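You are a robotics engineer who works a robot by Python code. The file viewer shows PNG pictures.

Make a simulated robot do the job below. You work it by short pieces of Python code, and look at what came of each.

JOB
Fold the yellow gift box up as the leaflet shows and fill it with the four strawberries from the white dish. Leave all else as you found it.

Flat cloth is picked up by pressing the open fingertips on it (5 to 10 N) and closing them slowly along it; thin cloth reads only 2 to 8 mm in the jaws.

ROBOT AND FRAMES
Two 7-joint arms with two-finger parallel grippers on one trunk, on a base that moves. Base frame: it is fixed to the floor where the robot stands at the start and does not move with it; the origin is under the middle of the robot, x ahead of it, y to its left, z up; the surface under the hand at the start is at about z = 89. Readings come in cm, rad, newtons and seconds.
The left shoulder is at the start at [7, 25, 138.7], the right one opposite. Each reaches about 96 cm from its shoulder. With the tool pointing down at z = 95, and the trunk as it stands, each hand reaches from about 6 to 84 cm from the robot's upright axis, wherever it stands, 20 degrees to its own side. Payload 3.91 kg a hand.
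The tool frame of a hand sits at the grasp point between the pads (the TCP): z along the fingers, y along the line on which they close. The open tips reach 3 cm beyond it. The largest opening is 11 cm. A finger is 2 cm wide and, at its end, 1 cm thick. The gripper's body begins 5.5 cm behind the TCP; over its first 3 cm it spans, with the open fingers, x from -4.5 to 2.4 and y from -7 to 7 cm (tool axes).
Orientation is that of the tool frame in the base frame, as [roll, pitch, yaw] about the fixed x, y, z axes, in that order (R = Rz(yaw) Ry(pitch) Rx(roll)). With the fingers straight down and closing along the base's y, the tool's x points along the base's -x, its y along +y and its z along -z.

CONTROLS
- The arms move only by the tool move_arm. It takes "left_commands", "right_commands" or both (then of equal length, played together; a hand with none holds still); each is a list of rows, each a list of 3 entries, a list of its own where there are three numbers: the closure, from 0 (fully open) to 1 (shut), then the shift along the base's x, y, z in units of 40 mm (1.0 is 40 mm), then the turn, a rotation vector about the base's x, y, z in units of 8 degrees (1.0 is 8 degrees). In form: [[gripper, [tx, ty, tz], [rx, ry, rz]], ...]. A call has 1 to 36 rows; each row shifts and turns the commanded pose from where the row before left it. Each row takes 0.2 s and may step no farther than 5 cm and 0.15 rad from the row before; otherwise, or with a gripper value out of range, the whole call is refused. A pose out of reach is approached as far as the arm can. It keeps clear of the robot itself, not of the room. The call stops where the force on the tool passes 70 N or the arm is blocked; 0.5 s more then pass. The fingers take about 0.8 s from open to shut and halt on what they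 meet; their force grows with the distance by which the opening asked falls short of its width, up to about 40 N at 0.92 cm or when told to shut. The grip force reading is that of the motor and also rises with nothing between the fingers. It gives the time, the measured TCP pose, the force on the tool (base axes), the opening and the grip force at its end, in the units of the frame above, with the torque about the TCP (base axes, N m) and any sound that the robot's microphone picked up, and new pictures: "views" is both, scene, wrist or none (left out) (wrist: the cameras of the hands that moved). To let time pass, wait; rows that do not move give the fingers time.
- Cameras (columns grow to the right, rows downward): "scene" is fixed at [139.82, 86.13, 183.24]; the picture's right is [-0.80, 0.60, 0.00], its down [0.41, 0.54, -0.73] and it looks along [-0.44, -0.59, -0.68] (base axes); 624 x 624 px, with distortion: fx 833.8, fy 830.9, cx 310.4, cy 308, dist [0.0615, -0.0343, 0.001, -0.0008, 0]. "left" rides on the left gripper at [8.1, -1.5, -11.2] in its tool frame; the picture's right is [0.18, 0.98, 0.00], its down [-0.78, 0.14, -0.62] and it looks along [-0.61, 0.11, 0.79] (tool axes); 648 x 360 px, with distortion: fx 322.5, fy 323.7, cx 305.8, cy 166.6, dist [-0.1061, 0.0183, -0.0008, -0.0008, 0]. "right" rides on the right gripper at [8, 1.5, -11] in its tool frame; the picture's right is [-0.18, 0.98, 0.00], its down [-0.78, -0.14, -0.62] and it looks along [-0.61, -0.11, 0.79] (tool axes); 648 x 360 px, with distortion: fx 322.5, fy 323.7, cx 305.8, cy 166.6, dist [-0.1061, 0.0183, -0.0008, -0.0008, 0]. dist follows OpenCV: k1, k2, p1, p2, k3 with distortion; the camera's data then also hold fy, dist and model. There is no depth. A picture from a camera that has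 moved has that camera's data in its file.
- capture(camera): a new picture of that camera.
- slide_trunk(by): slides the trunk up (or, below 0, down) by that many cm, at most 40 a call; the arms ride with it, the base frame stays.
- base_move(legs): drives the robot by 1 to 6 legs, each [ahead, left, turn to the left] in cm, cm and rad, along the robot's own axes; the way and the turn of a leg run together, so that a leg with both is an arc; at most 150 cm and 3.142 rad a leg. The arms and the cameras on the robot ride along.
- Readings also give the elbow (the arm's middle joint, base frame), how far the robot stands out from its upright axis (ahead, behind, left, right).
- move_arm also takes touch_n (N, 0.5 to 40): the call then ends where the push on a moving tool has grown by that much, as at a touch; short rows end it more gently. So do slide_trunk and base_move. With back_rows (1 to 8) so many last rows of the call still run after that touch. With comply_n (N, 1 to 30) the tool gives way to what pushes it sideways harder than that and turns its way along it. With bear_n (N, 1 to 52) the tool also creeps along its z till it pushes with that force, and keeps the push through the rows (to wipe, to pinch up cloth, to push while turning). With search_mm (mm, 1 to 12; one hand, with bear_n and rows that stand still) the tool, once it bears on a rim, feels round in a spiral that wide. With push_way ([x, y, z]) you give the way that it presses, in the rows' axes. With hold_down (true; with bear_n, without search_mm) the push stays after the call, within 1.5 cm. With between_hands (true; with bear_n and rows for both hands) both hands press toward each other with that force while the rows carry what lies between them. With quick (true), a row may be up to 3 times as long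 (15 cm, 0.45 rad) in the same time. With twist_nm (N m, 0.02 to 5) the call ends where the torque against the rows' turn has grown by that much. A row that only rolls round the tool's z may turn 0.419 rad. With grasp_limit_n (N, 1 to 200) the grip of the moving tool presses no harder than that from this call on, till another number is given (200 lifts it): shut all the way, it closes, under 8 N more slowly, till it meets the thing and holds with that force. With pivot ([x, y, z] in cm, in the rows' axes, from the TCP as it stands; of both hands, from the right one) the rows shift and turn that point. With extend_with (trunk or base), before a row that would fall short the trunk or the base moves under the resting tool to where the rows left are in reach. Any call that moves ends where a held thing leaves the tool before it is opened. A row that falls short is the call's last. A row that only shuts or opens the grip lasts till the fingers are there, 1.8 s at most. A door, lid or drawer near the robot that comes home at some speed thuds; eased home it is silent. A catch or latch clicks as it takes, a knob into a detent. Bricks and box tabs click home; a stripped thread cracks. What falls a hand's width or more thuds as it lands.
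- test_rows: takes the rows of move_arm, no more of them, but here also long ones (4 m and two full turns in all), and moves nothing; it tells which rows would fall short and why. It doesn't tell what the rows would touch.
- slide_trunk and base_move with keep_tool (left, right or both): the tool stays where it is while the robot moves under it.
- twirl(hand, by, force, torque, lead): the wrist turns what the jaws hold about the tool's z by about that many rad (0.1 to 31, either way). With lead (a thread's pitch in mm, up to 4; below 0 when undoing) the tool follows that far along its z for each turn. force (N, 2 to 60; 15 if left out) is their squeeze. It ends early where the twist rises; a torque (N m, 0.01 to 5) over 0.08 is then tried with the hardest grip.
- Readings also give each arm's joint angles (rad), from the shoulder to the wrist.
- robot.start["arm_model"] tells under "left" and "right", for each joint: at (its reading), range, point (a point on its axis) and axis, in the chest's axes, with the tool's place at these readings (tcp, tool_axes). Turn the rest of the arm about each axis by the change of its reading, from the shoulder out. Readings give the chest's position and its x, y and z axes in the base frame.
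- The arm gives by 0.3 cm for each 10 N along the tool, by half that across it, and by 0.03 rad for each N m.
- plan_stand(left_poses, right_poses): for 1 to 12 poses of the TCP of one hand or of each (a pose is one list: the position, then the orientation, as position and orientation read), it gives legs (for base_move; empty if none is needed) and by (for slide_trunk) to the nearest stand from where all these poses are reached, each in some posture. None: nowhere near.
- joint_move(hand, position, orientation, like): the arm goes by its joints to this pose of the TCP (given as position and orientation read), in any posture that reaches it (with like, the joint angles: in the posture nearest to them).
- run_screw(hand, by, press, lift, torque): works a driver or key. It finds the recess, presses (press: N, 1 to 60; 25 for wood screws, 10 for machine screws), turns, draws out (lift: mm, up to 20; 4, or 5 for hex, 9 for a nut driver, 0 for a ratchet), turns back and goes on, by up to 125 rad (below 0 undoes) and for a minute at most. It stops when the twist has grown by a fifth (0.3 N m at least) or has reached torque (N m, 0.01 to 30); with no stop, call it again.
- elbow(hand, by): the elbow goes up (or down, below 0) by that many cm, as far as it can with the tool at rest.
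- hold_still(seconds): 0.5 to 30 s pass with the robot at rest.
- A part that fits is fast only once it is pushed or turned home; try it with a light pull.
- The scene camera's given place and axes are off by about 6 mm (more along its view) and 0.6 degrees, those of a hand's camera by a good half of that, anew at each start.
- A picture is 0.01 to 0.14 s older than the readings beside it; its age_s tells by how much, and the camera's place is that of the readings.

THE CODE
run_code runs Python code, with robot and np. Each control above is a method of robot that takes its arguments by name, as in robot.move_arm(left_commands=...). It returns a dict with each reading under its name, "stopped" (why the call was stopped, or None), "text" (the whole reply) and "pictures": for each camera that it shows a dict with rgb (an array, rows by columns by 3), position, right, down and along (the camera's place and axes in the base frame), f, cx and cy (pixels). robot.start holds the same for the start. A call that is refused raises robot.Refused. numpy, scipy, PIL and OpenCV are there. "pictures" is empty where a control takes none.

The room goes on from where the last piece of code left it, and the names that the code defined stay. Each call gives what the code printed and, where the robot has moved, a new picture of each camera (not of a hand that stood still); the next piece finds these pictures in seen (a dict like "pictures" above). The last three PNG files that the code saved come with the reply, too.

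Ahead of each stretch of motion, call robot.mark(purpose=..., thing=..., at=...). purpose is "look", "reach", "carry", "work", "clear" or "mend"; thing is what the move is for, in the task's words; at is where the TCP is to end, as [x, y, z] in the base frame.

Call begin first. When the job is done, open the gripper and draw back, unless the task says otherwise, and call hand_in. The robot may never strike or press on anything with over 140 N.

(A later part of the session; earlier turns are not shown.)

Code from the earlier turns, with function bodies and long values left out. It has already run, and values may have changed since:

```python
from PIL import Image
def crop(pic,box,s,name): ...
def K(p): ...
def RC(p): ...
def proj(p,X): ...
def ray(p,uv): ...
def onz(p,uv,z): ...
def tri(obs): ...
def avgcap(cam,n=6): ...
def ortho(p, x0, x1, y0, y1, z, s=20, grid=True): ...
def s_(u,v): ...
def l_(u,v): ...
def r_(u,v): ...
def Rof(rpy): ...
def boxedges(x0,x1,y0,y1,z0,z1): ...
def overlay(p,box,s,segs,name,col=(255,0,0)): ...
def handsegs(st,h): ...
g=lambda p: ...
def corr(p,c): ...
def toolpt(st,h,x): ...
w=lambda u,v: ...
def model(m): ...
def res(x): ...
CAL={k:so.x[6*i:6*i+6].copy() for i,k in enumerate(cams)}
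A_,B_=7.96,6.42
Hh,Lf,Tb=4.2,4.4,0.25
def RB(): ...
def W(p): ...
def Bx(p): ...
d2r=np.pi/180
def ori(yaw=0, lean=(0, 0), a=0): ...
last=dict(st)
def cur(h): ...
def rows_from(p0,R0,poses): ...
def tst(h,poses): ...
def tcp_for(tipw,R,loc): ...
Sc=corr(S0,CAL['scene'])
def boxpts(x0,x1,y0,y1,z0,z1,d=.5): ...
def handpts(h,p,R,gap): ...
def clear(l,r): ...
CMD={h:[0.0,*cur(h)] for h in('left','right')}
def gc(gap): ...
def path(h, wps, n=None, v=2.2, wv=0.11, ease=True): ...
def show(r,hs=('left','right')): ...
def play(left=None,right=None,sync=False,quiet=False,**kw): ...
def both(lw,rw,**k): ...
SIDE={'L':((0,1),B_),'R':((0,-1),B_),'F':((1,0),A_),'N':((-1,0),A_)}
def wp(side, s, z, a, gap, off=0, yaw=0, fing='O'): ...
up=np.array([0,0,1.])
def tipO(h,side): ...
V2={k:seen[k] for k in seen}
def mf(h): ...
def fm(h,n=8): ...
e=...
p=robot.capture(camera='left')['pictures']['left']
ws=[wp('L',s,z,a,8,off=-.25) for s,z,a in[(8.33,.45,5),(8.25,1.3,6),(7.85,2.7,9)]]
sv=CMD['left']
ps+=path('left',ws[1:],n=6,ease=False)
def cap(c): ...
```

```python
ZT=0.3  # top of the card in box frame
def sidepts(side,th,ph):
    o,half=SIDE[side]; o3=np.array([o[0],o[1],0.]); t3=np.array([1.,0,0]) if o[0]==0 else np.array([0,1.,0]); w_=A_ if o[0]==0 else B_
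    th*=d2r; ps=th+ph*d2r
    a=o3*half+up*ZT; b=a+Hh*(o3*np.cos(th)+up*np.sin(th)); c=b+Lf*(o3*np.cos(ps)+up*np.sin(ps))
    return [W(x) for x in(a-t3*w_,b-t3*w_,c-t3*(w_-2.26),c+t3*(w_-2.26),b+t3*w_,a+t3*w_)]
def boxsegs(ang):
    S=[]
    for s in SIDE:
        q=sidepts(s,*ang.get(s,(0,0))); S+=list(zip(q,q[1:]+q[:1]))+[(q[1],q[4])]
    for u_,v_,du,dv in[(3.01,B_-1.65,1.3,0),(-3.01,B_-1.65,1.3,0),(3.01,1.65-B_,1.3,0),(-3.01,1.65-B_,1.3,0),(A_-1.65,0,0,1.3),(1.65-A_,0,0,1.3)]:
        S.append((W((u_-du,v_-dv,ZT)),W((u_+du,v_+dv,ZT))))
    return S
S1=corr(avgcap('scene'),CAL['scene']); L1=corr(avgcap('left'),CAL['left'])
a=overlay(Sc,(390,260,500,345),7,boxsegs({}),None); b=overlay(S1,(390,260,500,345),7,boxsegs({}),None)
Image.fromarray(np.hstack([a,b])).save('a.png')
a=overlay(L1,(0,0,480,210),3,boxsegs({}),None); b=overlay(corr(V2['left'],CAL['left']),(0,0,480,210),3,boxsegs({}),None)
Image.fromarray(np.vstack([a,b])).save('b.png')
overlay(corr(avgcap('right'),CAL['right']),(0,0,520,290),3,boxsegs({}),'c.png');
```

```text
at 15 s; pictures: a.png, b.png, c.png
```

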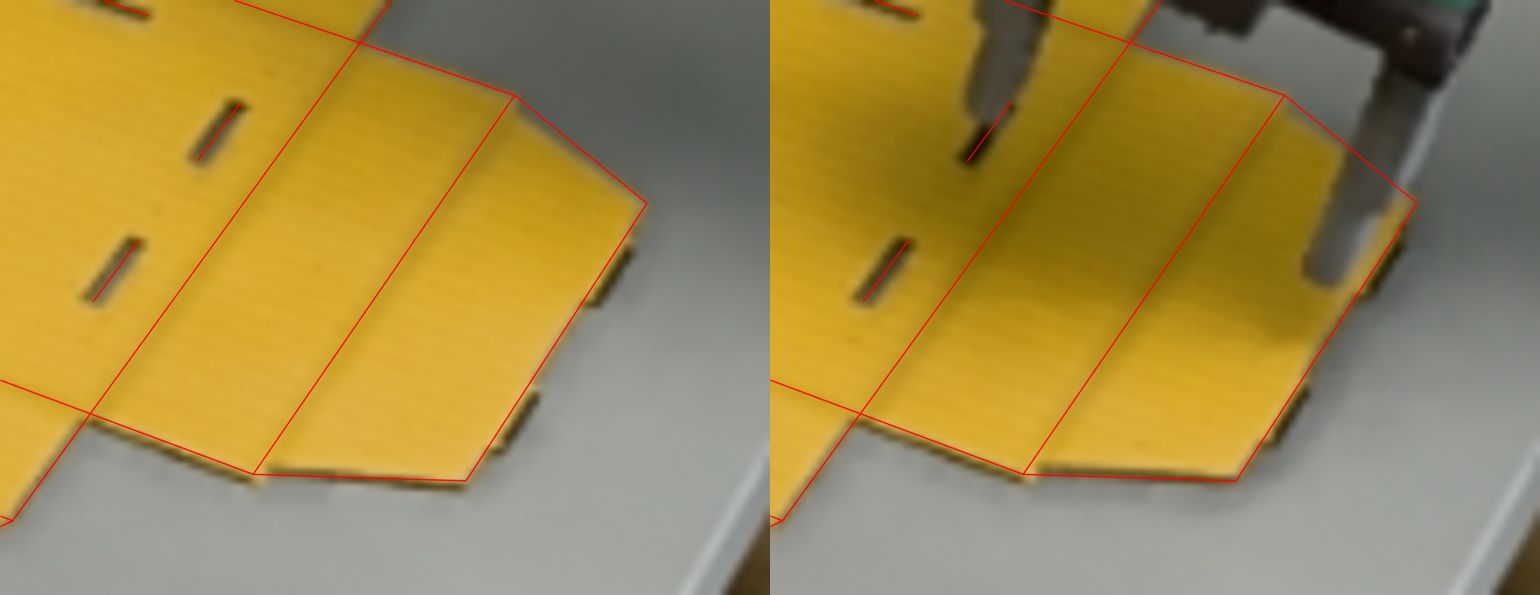

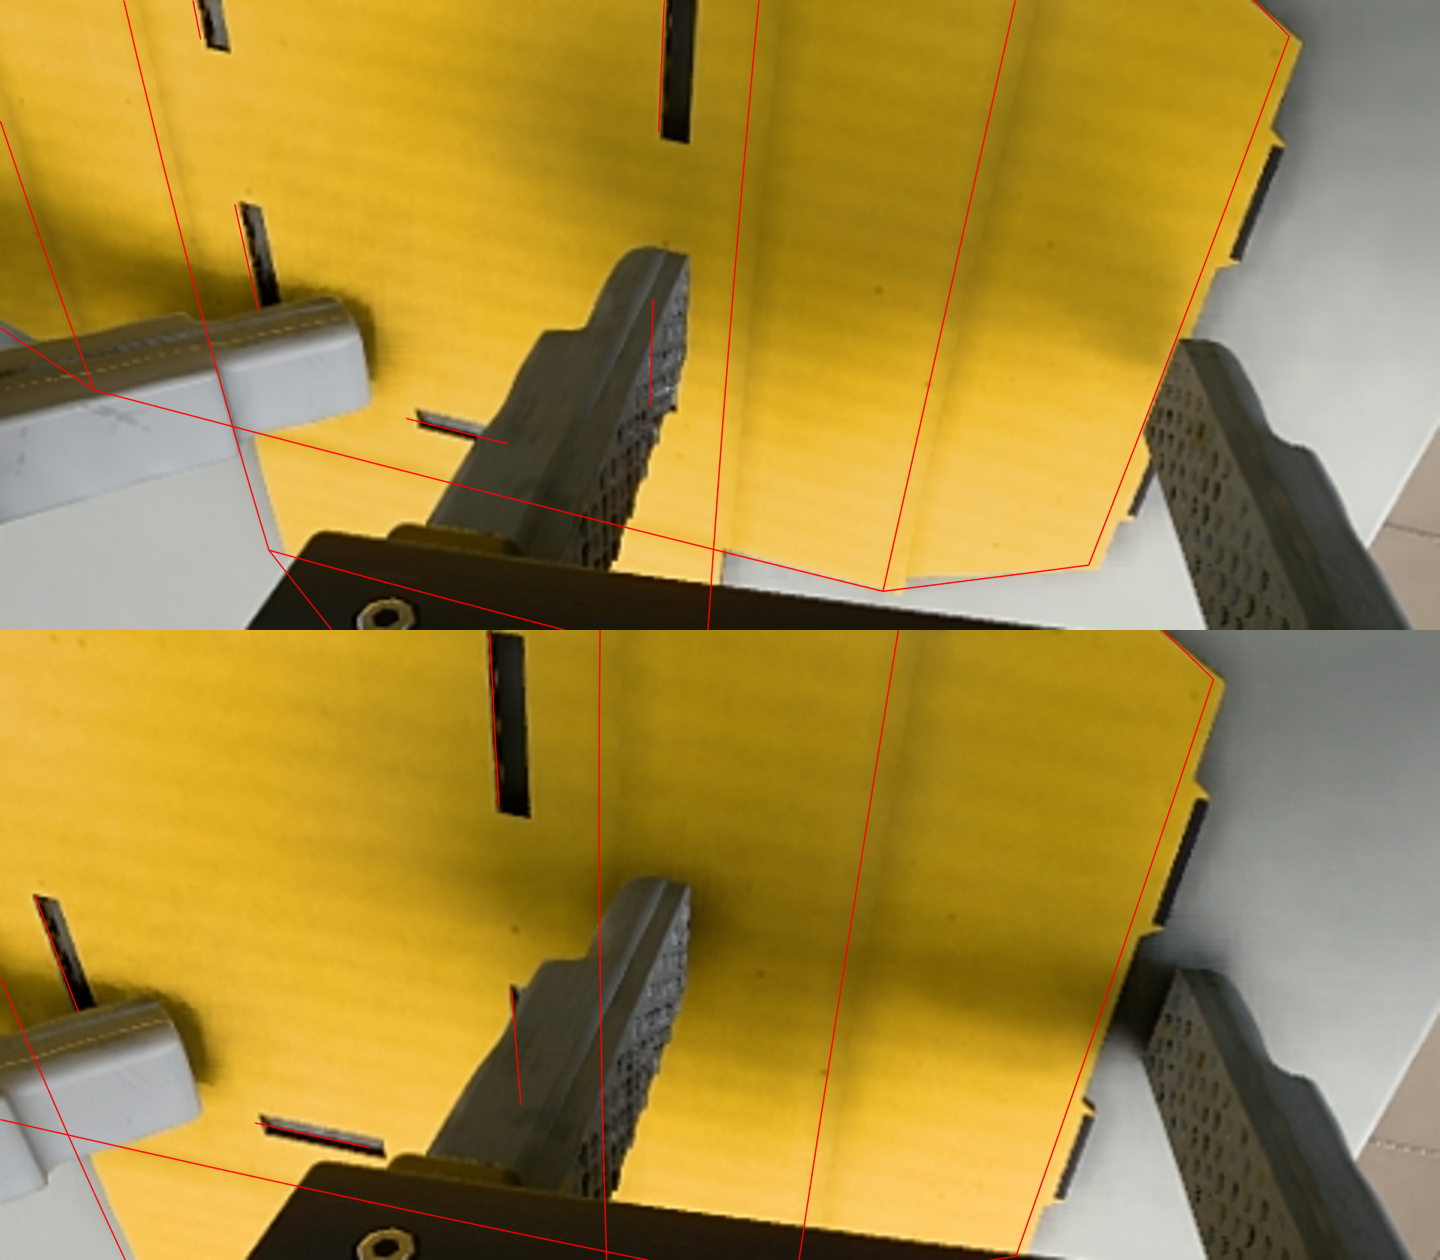

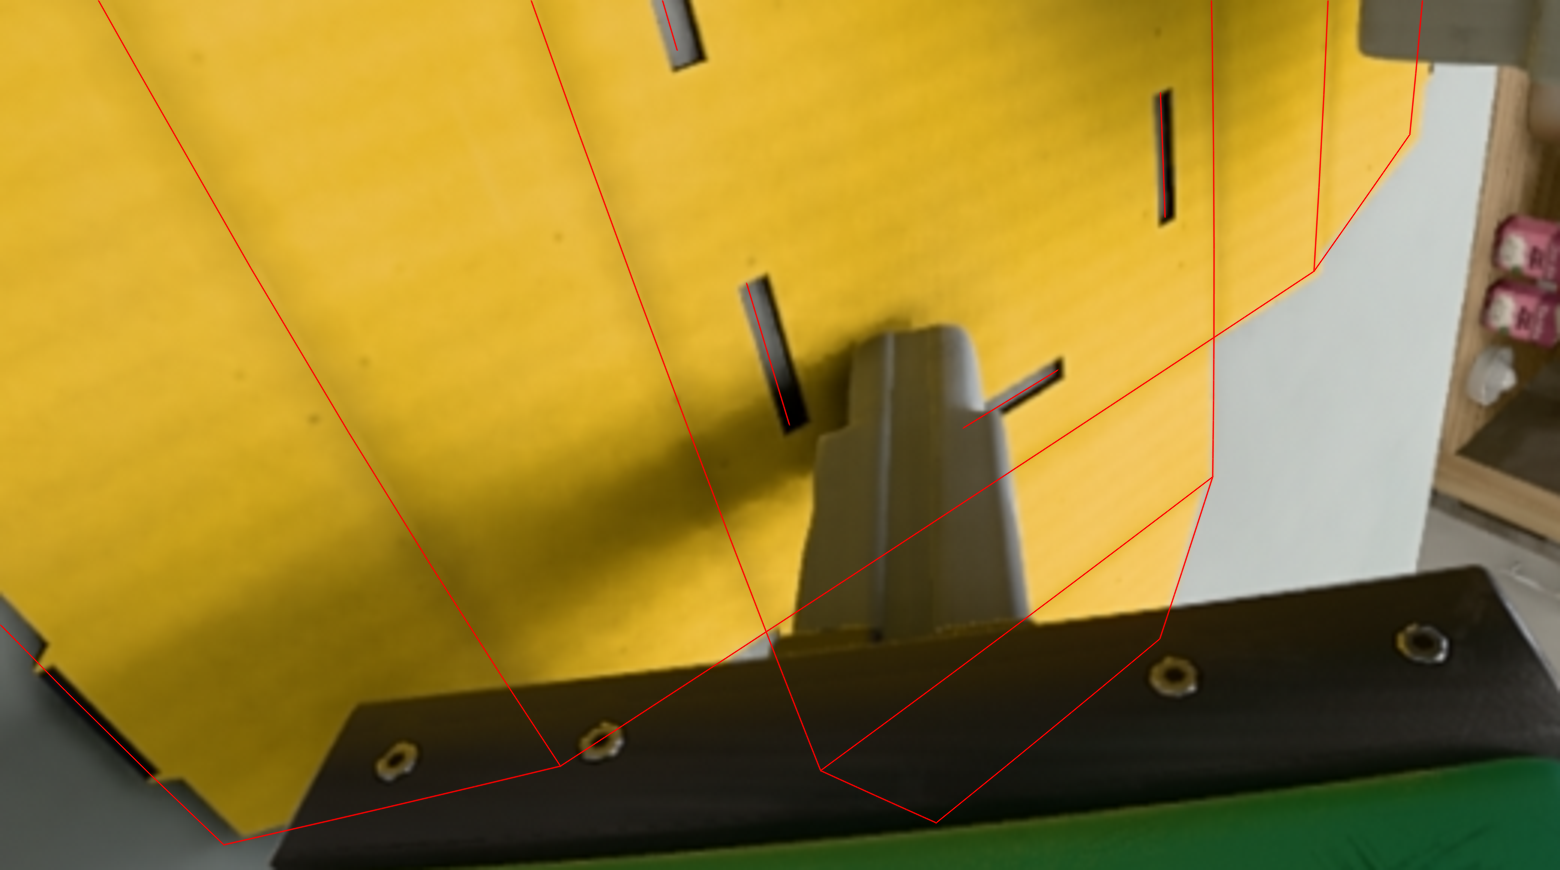

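```python
def wps(side,lst,off=0,yaw=0): return [wp(side,s,z,a,gp,off=off,yaw=yaw) for s,z,a,gp in lst]
def chain(h,*segs):
    sv=CMD[h]; out=[]
    for ws,k in segs:
        out+=path(h,ws,**k); CMD[h]=list(out[-1])
    CMD[h]=sv; return out
w1=wps('L',[(9.1,1.2,5,8),(9.1,.32,5,8)],-.25); w2=wps('L',[(8.45,.25,5,8)],-.25)
robot.mark(purpose='mend',thing='edge of the left long flap, which slipped off',at=list(w2[-1][1]))
ps=chain('left',(w1,dict(n=5)),(w2,dict(n=3,ease=False)))
r=play(left=ps+[ps[-1]]*2,quiet=True); print(tipO('left','L'),mf('left'),r['stopped'])
crop(g(cap('left')),(280,20,500,220),4,'a.png')
w3=wps('L',[(8.33,.65,14,8),(8.17,1.2,24,8),(7.9,1.8,32,8)],-.25)
robot.mark(purpose='work',thing='fold up the left long wall of the yellow gift box',at=list(w3[-1][1]))
ps=path('left',w3,n=9,ease=False)
r=play(left=ps+[ps[-1]]*2); print(tipO('left','L'),mf('left'))
crop(g(cap('left')),(280,0,500,220),4,'b.png')
crop(cap('scene'),(280,165,560,365),5,'c.png');
```

```text
(array([8.67, 0.15]), array([0.79, 0.81])) [-0.13  1.38  0.13] None
t 19.2 stopped: None [('left_mean force', [-2.95, 5.48, -1.07]), ('right_mean force', [-0.32, -3.33, 14.41]), ('right_still pressing with', 15), ("left joints allow a turn about the tool's z of", [4.189, -2.618])]
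left box [-0.13 12.9   6.36] err [ 0.12  0.38 -0.1 ] 0.016 F [-1.   7.9 -0.7] T [0.29 0.04 0.03] gap 7.95 3.4 elbow [-21.  53.  20.] q [ 0.42  0.61 -0.65  1.72  1.02 -1.23  0.99]
right box [ 4.46 -4.16  3.06] err [ 0.05 -0.02  0.03] 0.005 F [-0.7 -2.1 15.2] T [0.11 0.01 0.01] gap 0.0 30.7 elbow [-32. -16.  25.] q [ 0.87 -0.07 -0.6   0.62  1.08 -1.45 -0.09]
(array([8.32, 1.73]), array([1.52, 5.85])) [-0.62  6.19 -1.07]
at 19 s; pictures: scene, left, a.png, b.png, c.png
```

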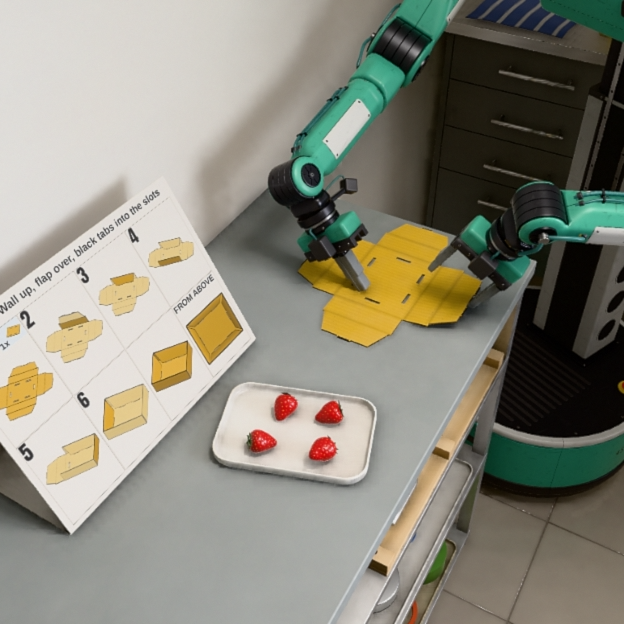

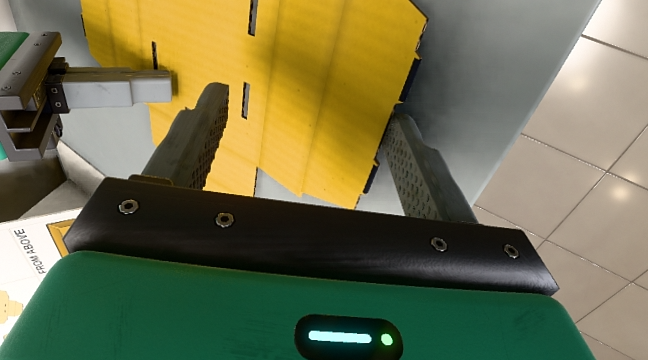

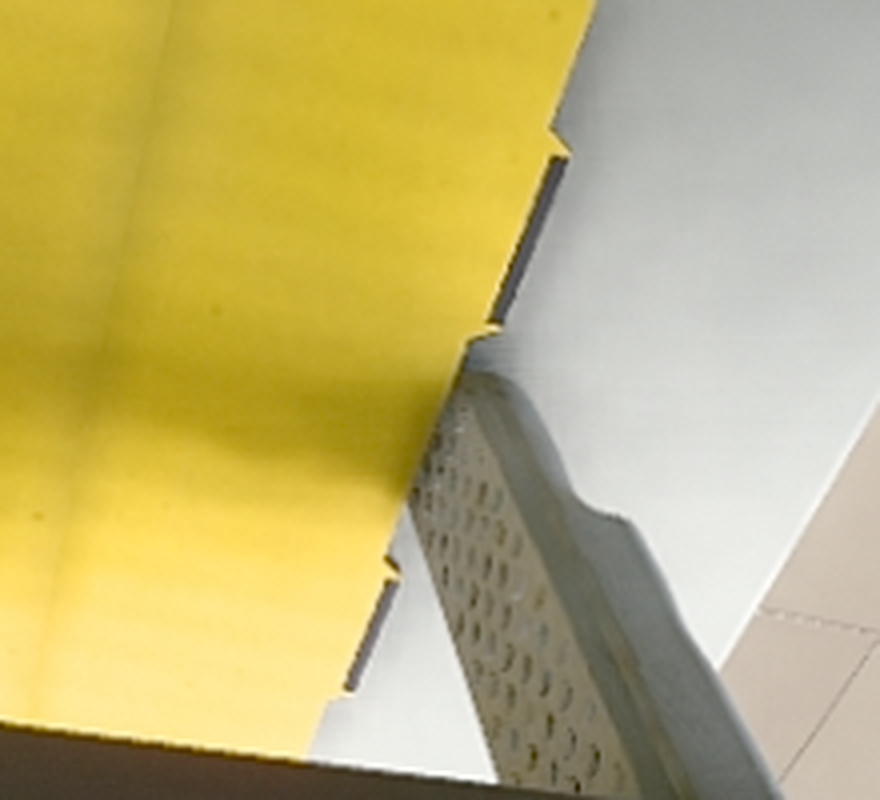

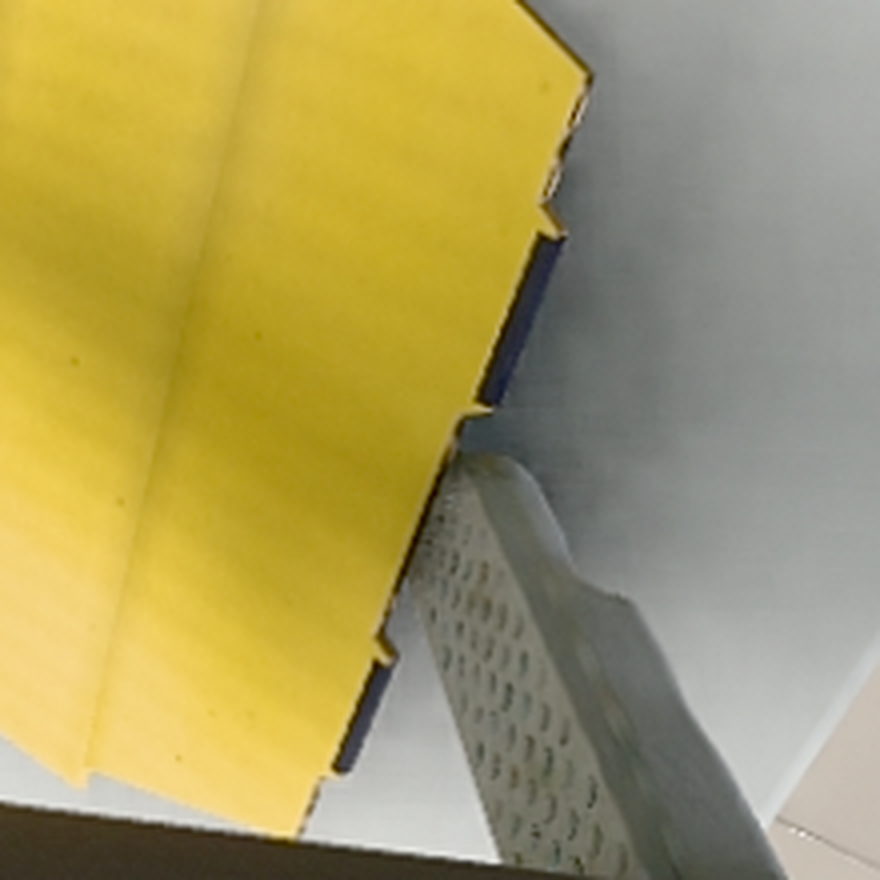

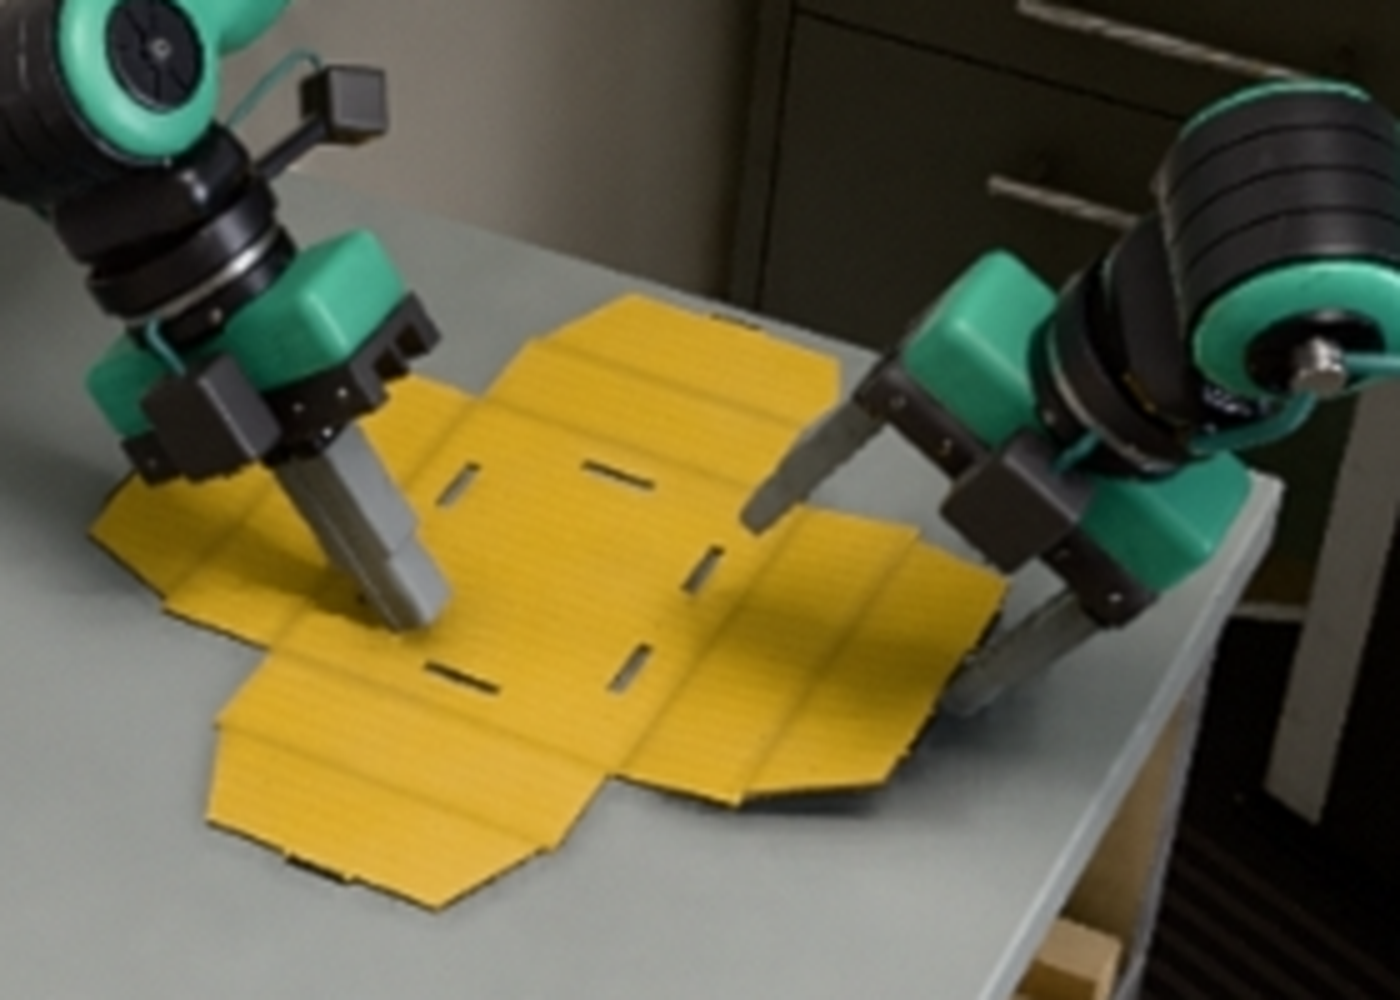

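```python
w3=wps('L',[(7.7,2.7,38,8),(7.3,3.5,42,8)],-.25)
w4=wps('L',[(6.3,3.7,44,8),(5.3,3.6,44,8)],-.25)
robot.mark(purpose='work',thing='fold up the left long wall of the yellow gift box',at=list(w4[-1][1]))
ps=path('left',w3,n=6,ease=False)
r=play(left=ps,quiet=True); print(tipO('left','L'),RB().T@r['left_contact_force'])
crop(g(cap('left')),(280,0,500,220),4,'a.png')
ps=path('left',w4,n=7,ease=False)
r=play(left=ps+[ps[-1]]*2,touch_n=10); print(tipO('left','L'),mf('left'))
crop(g(cap('left')),(280,0,500,220),4,'b.png')
crop(cap('scene'),(280,165,560,365),5,'c.png');
```

```text
(array([7.68, 3.36]), array([1.74, 8.61])) [-1.973  5.152 -1.   ]
t 22.7 stopped: None [('left_mean force', [-1.75, 3.84, -0.68]), ('right_mean force', [-0.4, -2.8, 14.85]), ('right_still pressing with', 15), ("left joints allow a turn about the tool's z of", [4.014, -2.618])]
left box [-0.15 11.33  8.49] err [ 0.1   0.4  -0.05] 0.011 F [ 0.2  3.7 -1.5] T [ 0.12 -0.06  0.  ] gap 7.92 2.2 elbow [-23.  54.  19.] q [ 0.37  0.6  -0.58  1.72  1.16 -1.08  0.88]
right box [ 4.53 -4.27  3.27] err [ 0.11 -0.13  0.24] 0.006 F [-1.2 -3.1 14.5] T [0.08 0.   0.04] gap 0.0 30.4 elbow [-32. -15.  25.] q [ 0.87 -0.07 -0.6   0.62  1.08 -1.45 -0.09]
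(array([5.72, 3.59]), array([-0.03,  9.04])) [-0.14  4.22 -0.68]
at 23 s; pictures: scene, left, a.png, b.png, c.png
```

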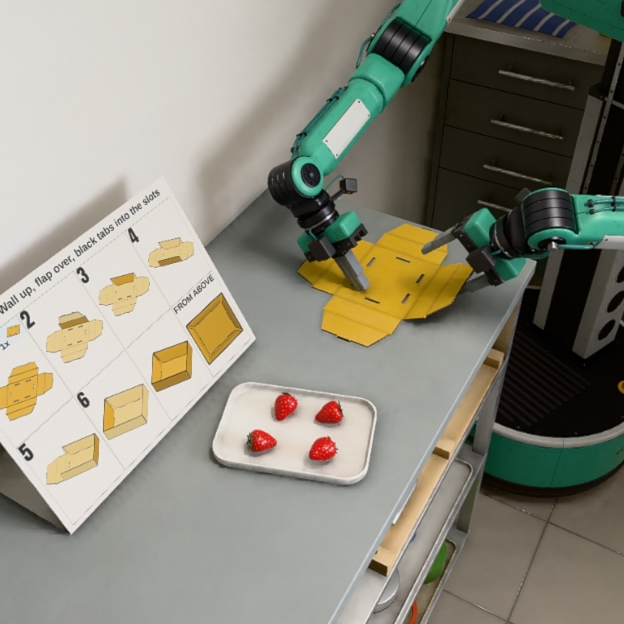

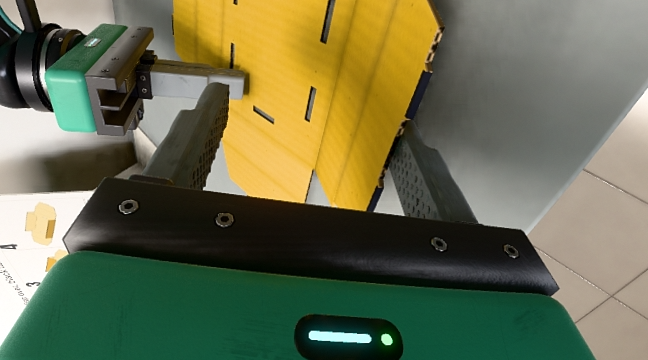

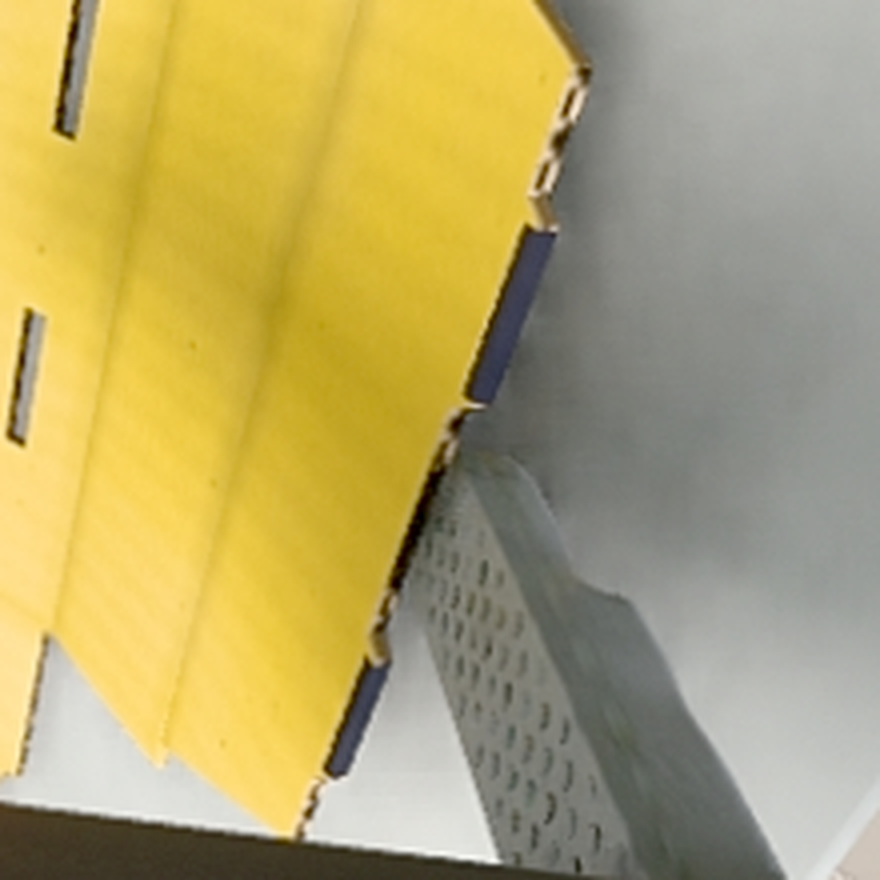

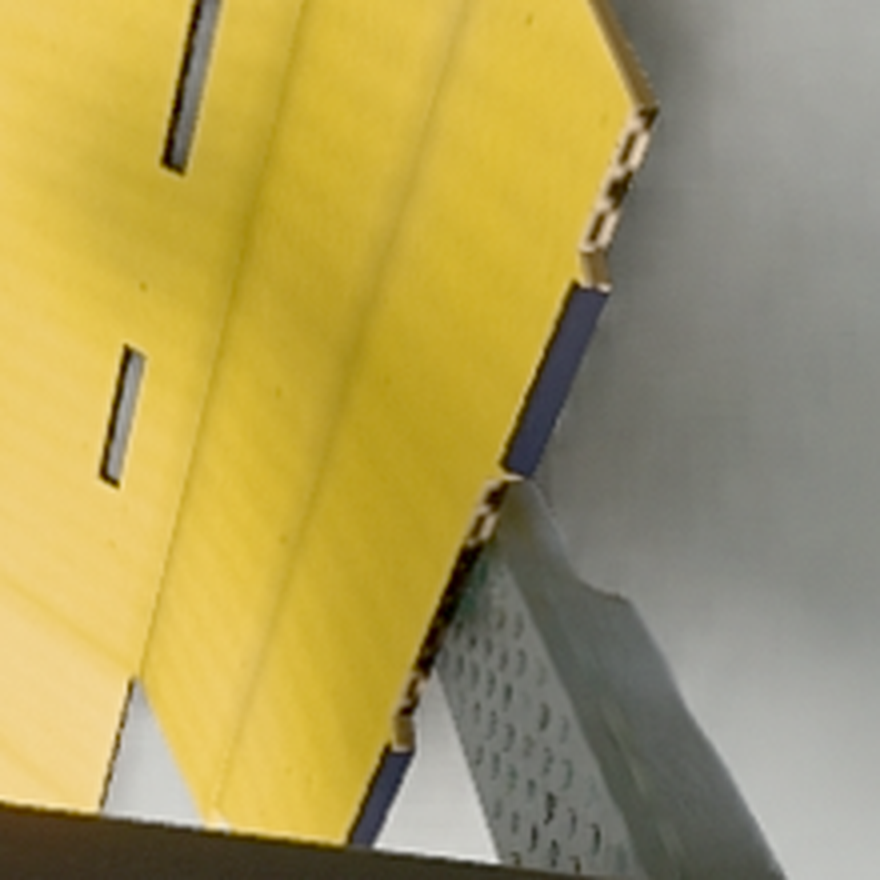

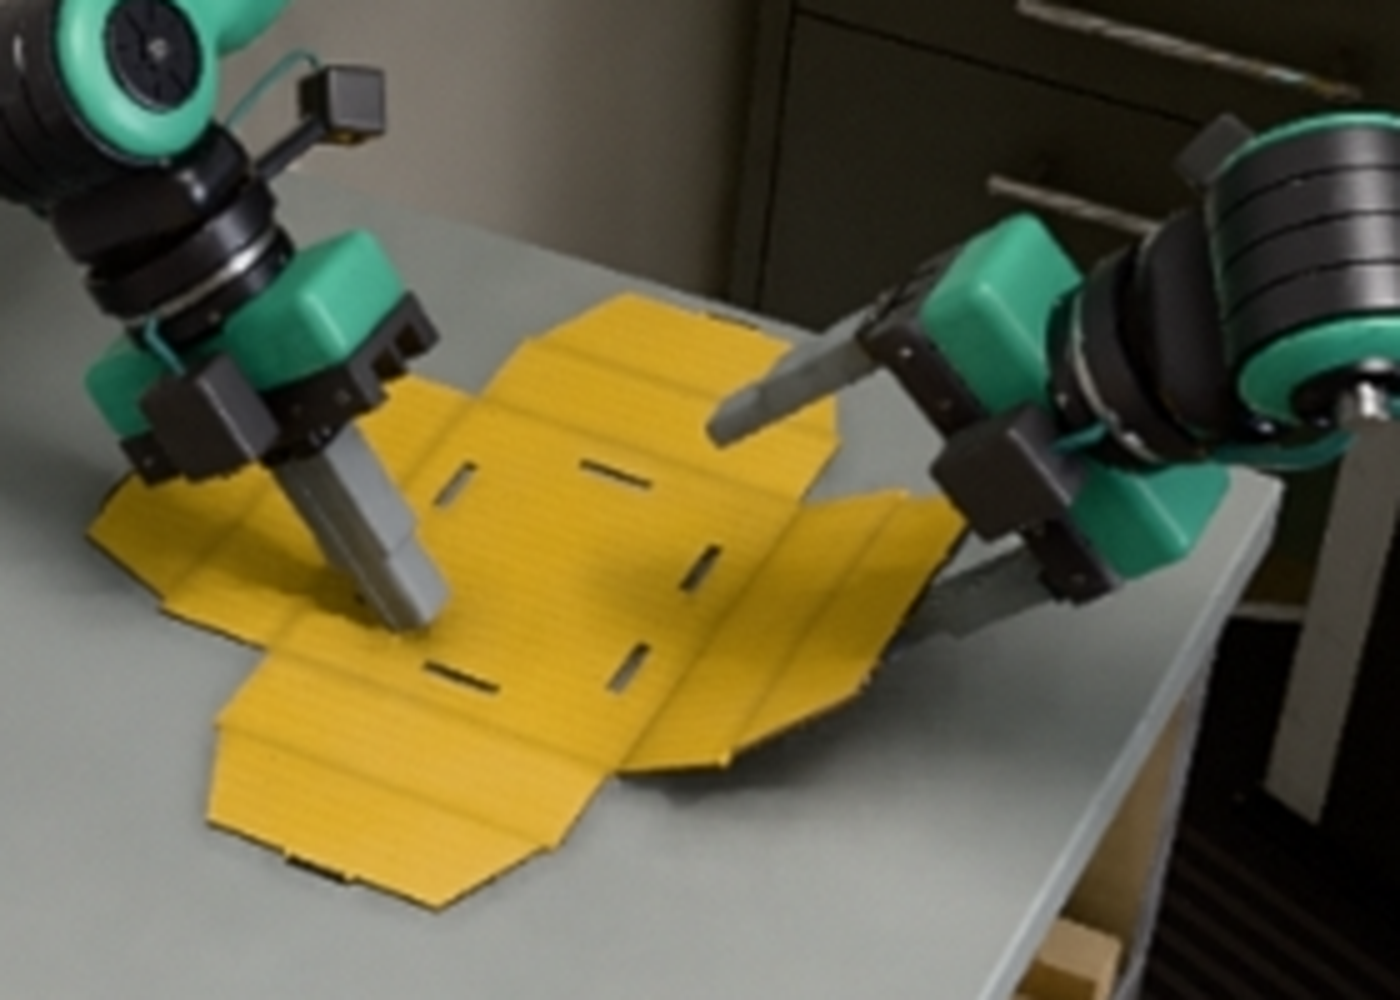

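```python
Hh,Lf=4.3,4.3
def fp(th,ph,d,gap,ds=-.1,dz=.05,da=0):
    t=th*d2r; ps=(th+ph)*d2r
    q=np.array([Hh*np.cos(t),ZT+Hh*np.sin(t)])+d*np.array([np.cos(ps),np.sin(ps)])+(.13+min(gap,.5)/2)*np.array([np.sin(ps),-np.cos(ps)])
    return (q[0]+ds,q[1]+dz,90-th-ph+da,gap)
for a in[(45,65),(45,75),(45,80),(40,80)]:
    q=fp(*a,1,.5); g_,p,R=wp('L',*q,off=-.25); print(a,np.round(q,2),round(clear((p,R,.5),(*cur('right'),0)),1))
robot.mark(purpose='work',thing='hold the floor of the yellow gift box down',at=list(cur('right')[0]))
r=play(right=[tuple(CMD['right'])]*3,bear_n=26,push_way=[0,0,-1],hold_down=True,sync=True)
w5=wps('L',[fp(34,12,1.7,6),fp(39,11,1.1,3),fp(42,10,1.0,.5)],-.25)
robot.mark(purpose='work',thing='fold up the left long wall of the yellow gift box',at=list(w5[-1][1]))
ps=path('left',w5,n=10,ease=False)
r=play(left=ps+[ps[-1]]*2); print(tipO('left','L'),mf('left'))
def views(ang,hand='left',box=(280,140,560,365)):
    overlay(cap('scene'),box,5,boxsegs(ang),'a.png')
    a=overlay(g(cap('left')),(0,0,648,260),2.4,boxsegs(ang),None); b=overlay(g(cap('right')),(0,0,648,260),2.4,boxsegs(ang),None)
    Image.fromarray(np.vstack([a,b])).save('b.png')
views({'L':(42,8)})
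```

```text
(45, 65) [  2.96   4.46 -20.     0.5 ] 3.8
(45, 75) [  2.77   4.45 -30.     0.5 ] 1.7
(45, 80) [  2.68   4.43 -35.     0.5 ] 0.5
(40, 80) [  3.02   4.17 -30.     0.5 ] 1.7
t 23.5 stopped: None [('left_mean force', [-0.3, 2.97, -1.46]), ('right_mean force', [-2.01, -4.32, 21.63]), ('right_still pressing with', 26), ("right joints allow a turn about the tool's z of", [3.142, -2.793])]
left box [-0.19 11.29  8.53] err [ 0.06  0.36 -0.01] 0.009 F [ 1.3  3.1 -1.3] T [ 0.07 -0.01 -0.05] gap 7.92 1.1 elbow [-23.  54.  19.] q [ 0.37  0.6  -0.58  1.72  1.16 -1.08  0.88]
right box [ 4.47 -4.26  3.15] err [ 0.05 -0.12  0.12] 0.006 F [-5.  -3.6 24.5] T [0.19 0.14 0.1 ] gap 0.0 30.9 elbow [-32. -15.  26.] q [ 0.88 -0.08 -0.6   0.59  1.08 -1.44 -0.1 ]
t 26.0 stopped: None [('left_mean force', [0.07, 2.55, -0.67]), ('right_mean force', [-3.87, -4.8, 24.91]), ('right_still pressing with', 26), ("left joints allow a turn about the tool's z of", [4.014, -2.618])]
left box [-0.23 12.42  6.33] err [0.02 0.34 0.03] 0.008 F [ 1.5  2.9 -1.2] T [ 0.01 -0.03 -0.02] gap 0.59 0.9 elbow [-22.  54.  19.] q [ 0.38  0.61 -0.62  1.7   1.1  -1.12  0.91]
right box [ 4.48 -4.26  3.14] err [ 0.01  0.01 -0.01] 0.008 F [-5.  -3.5 24.8] T [0.2  0.16 0.06] gap 0.0 31.0 elbow [-32. -15.  26.] q [ 0.88 -0.08 -0.6   0.59  1.08 -1.44 -0.1 ]
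(array([4.38, 3.79]), array([3.91, 4.15])) [ 1.04  2.33 -0.67]
at 26 s; pictures: scene, left, a.png, b.png
```

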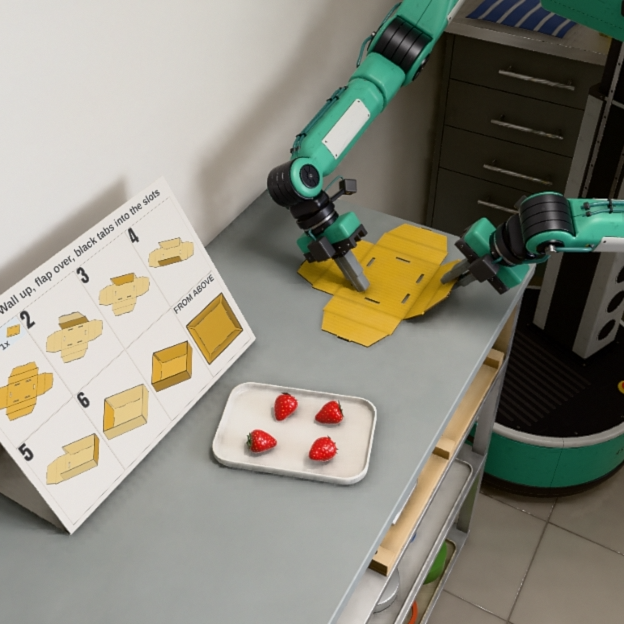

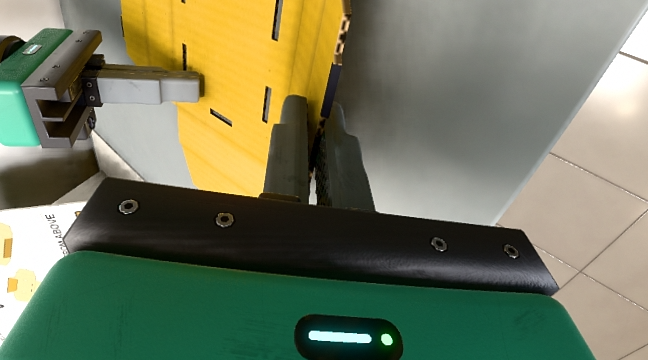

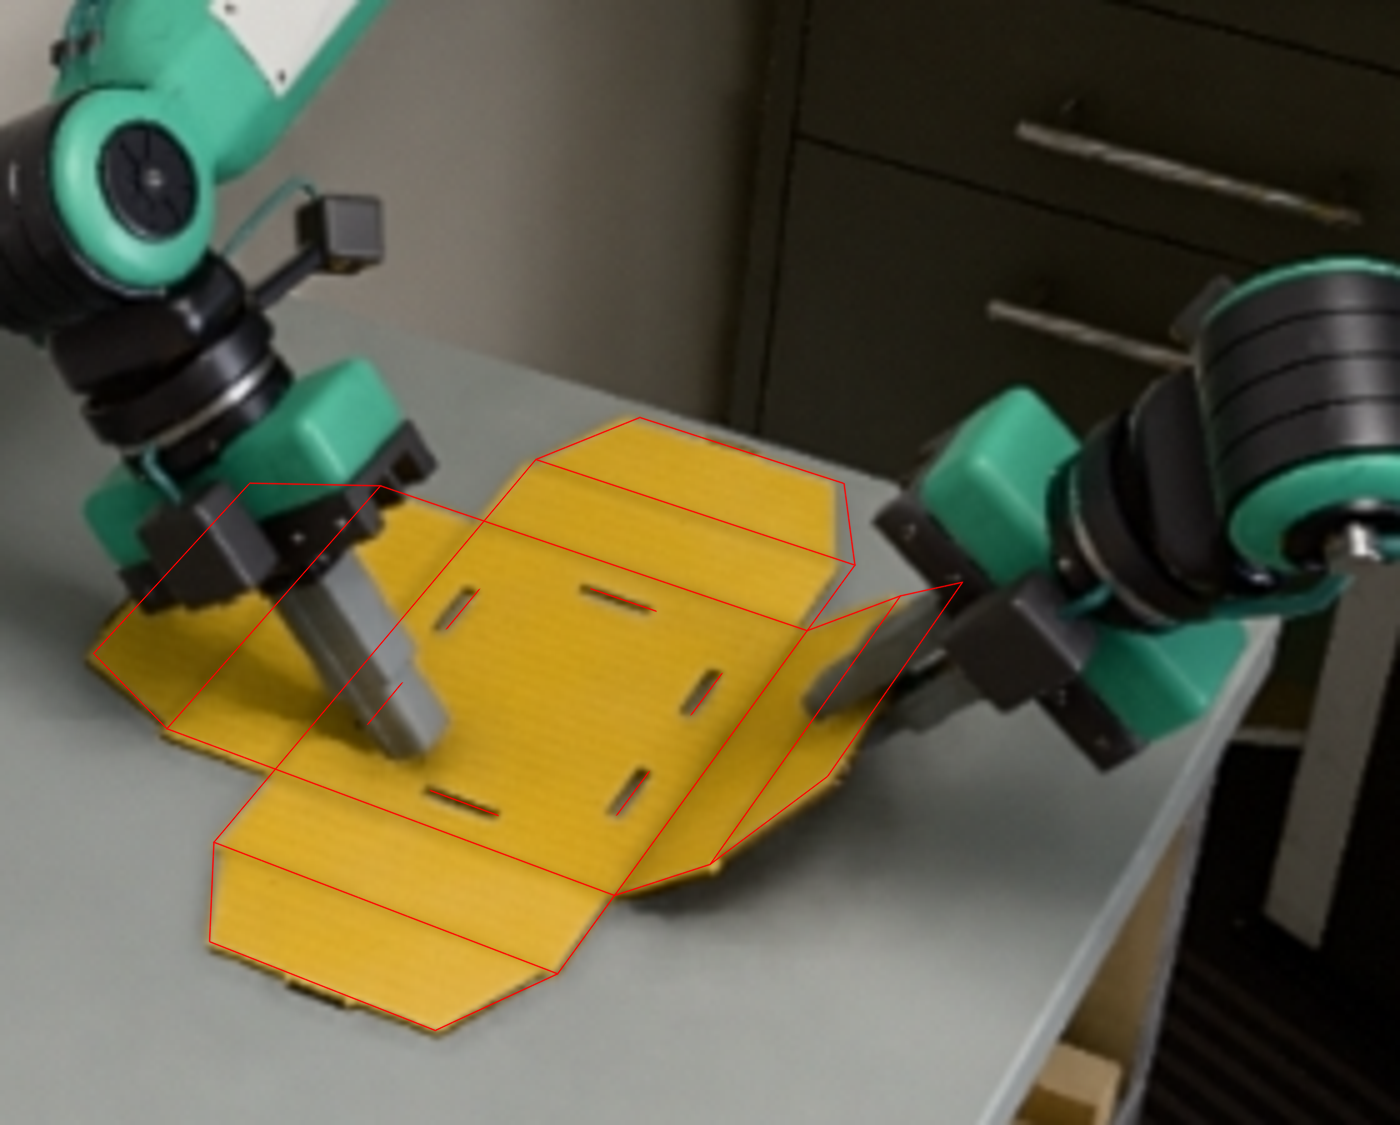

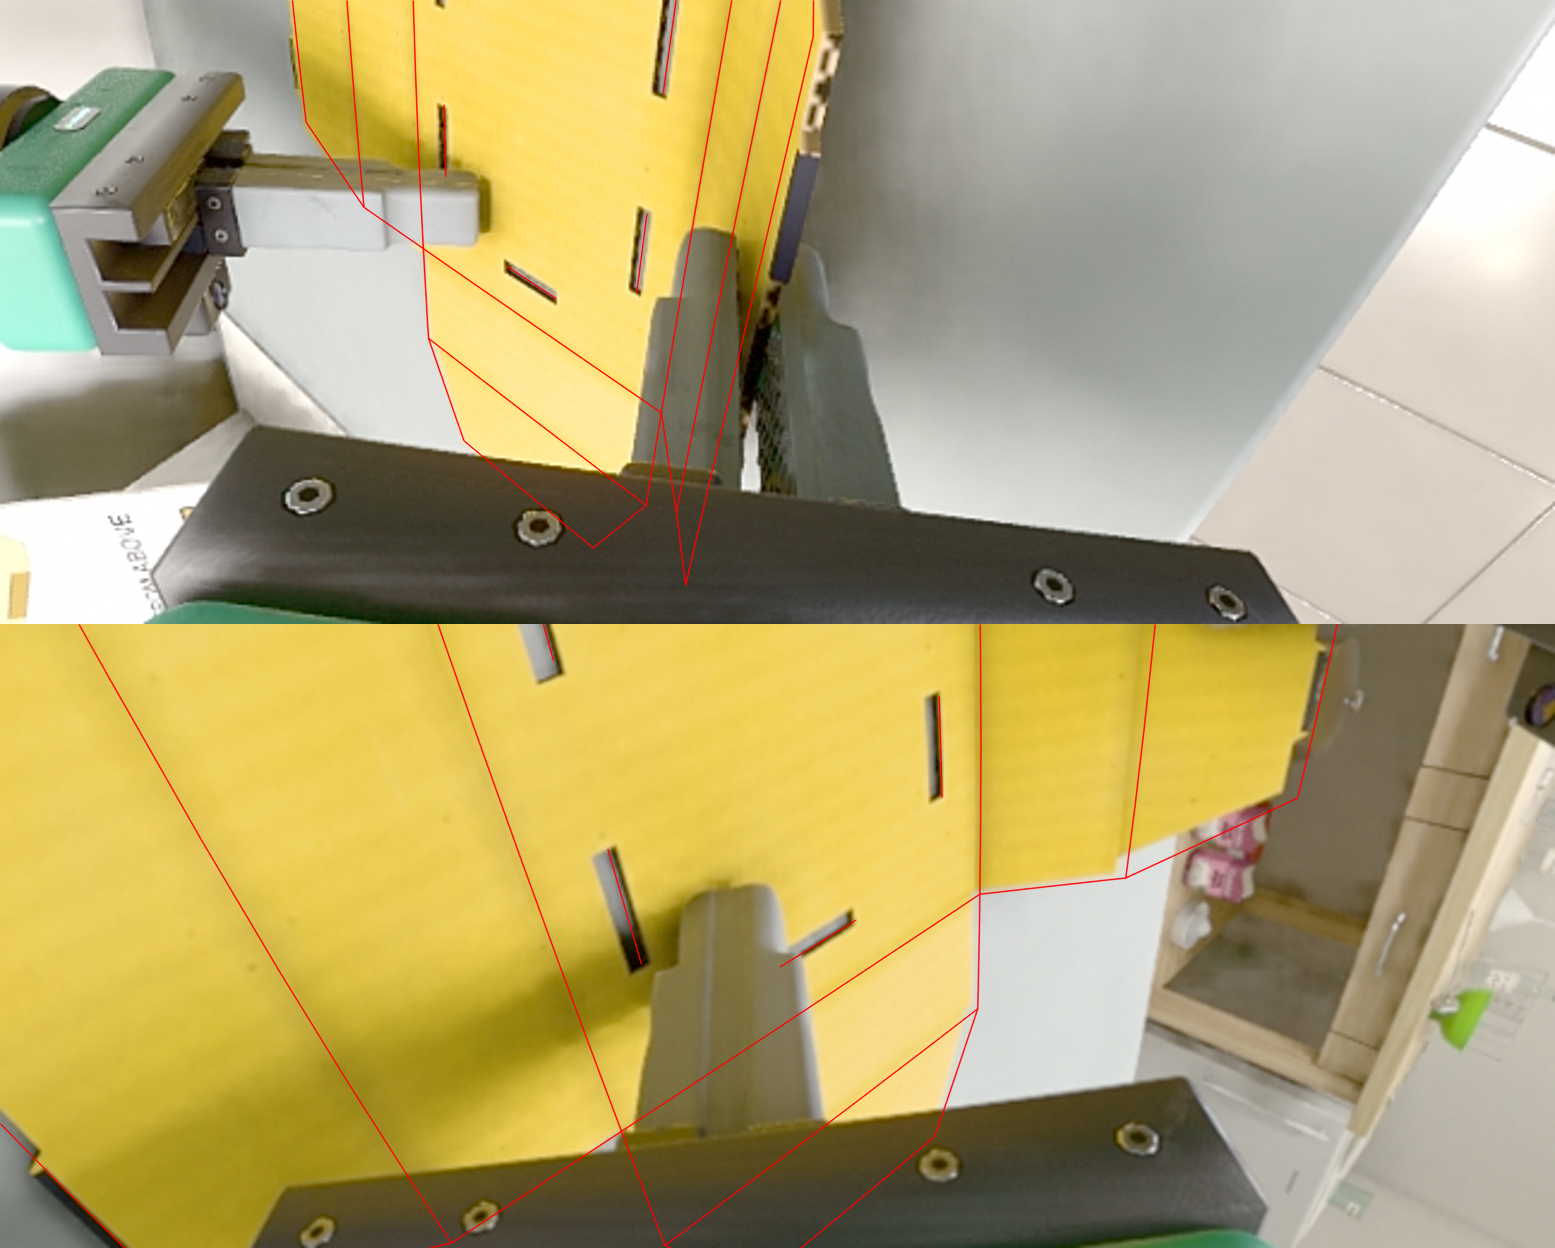

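```python
w6=wps('L',[fp(42,ph_,1.0,.5,ds=-.3) for ph_ in (20,35,50,62,75)],-.25)
robot.mark(purpose='work',thing='bend the left long flap over',at=list(w6[-1][1]))
ps=path('left',w6,n=14)
r=play(left=ps[:7],quiet=True); print(tipO('left','L'),RB().T@r['left_contact_force'],RB().T@r['left_wrist_torque'],r['left_grasp_force'])
if np.linalg.norm(r['left_contact_force'])<15:
    r=play(left=ps[7:]+[ps[-1]]*2); print(tipO('left','L'),mf('left'))
views({'L':(42,68)})
```

```text
(array([3.66, 4.33]), array([3.05, 4.4 ])) [0.382 3.523 4.8  ] [-0.074  0.031  0.03 ] 4.7
t 29.6 stopped: None [('left_mean force', [-0.08, 1.45, 0.4]), ('right_mean force', [-4.35, -2.74, 26.28]), ('right_still pressing with', 26), ("left joints allow a turn about the tool's z of", [4.363, -1.745])]
left box [-0.29  7.78  7.01] err [-0.04  0.16  0.16] 0.005 F [1.2 1.8 1.1] T [-0.08 -0.03  0.05] gap 0.61 3.8 elbow [-11.  35.  27.] q [ 0.93  0.26 -1.23  1.28  0.82 -1.97  1.31]
right box [ 4.5  -4.26  3.13] err [ 0.03 -0.   -0.02] 0.011 F [-4.7 -2.  26.6] T [0.25 0.18 0.08] gap 0.0 30.5 elbow [-32. -15.  26.] q [ 0.88 -0.08 -0.6   0.58  1.09 -1.44 -0.11]
(array([2.98, 4.47]), array([2.44, 4.2 ])) [0.48 1.37 0.4 ]
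at 30 s; pictures: scene, left, a.png, b.png
```

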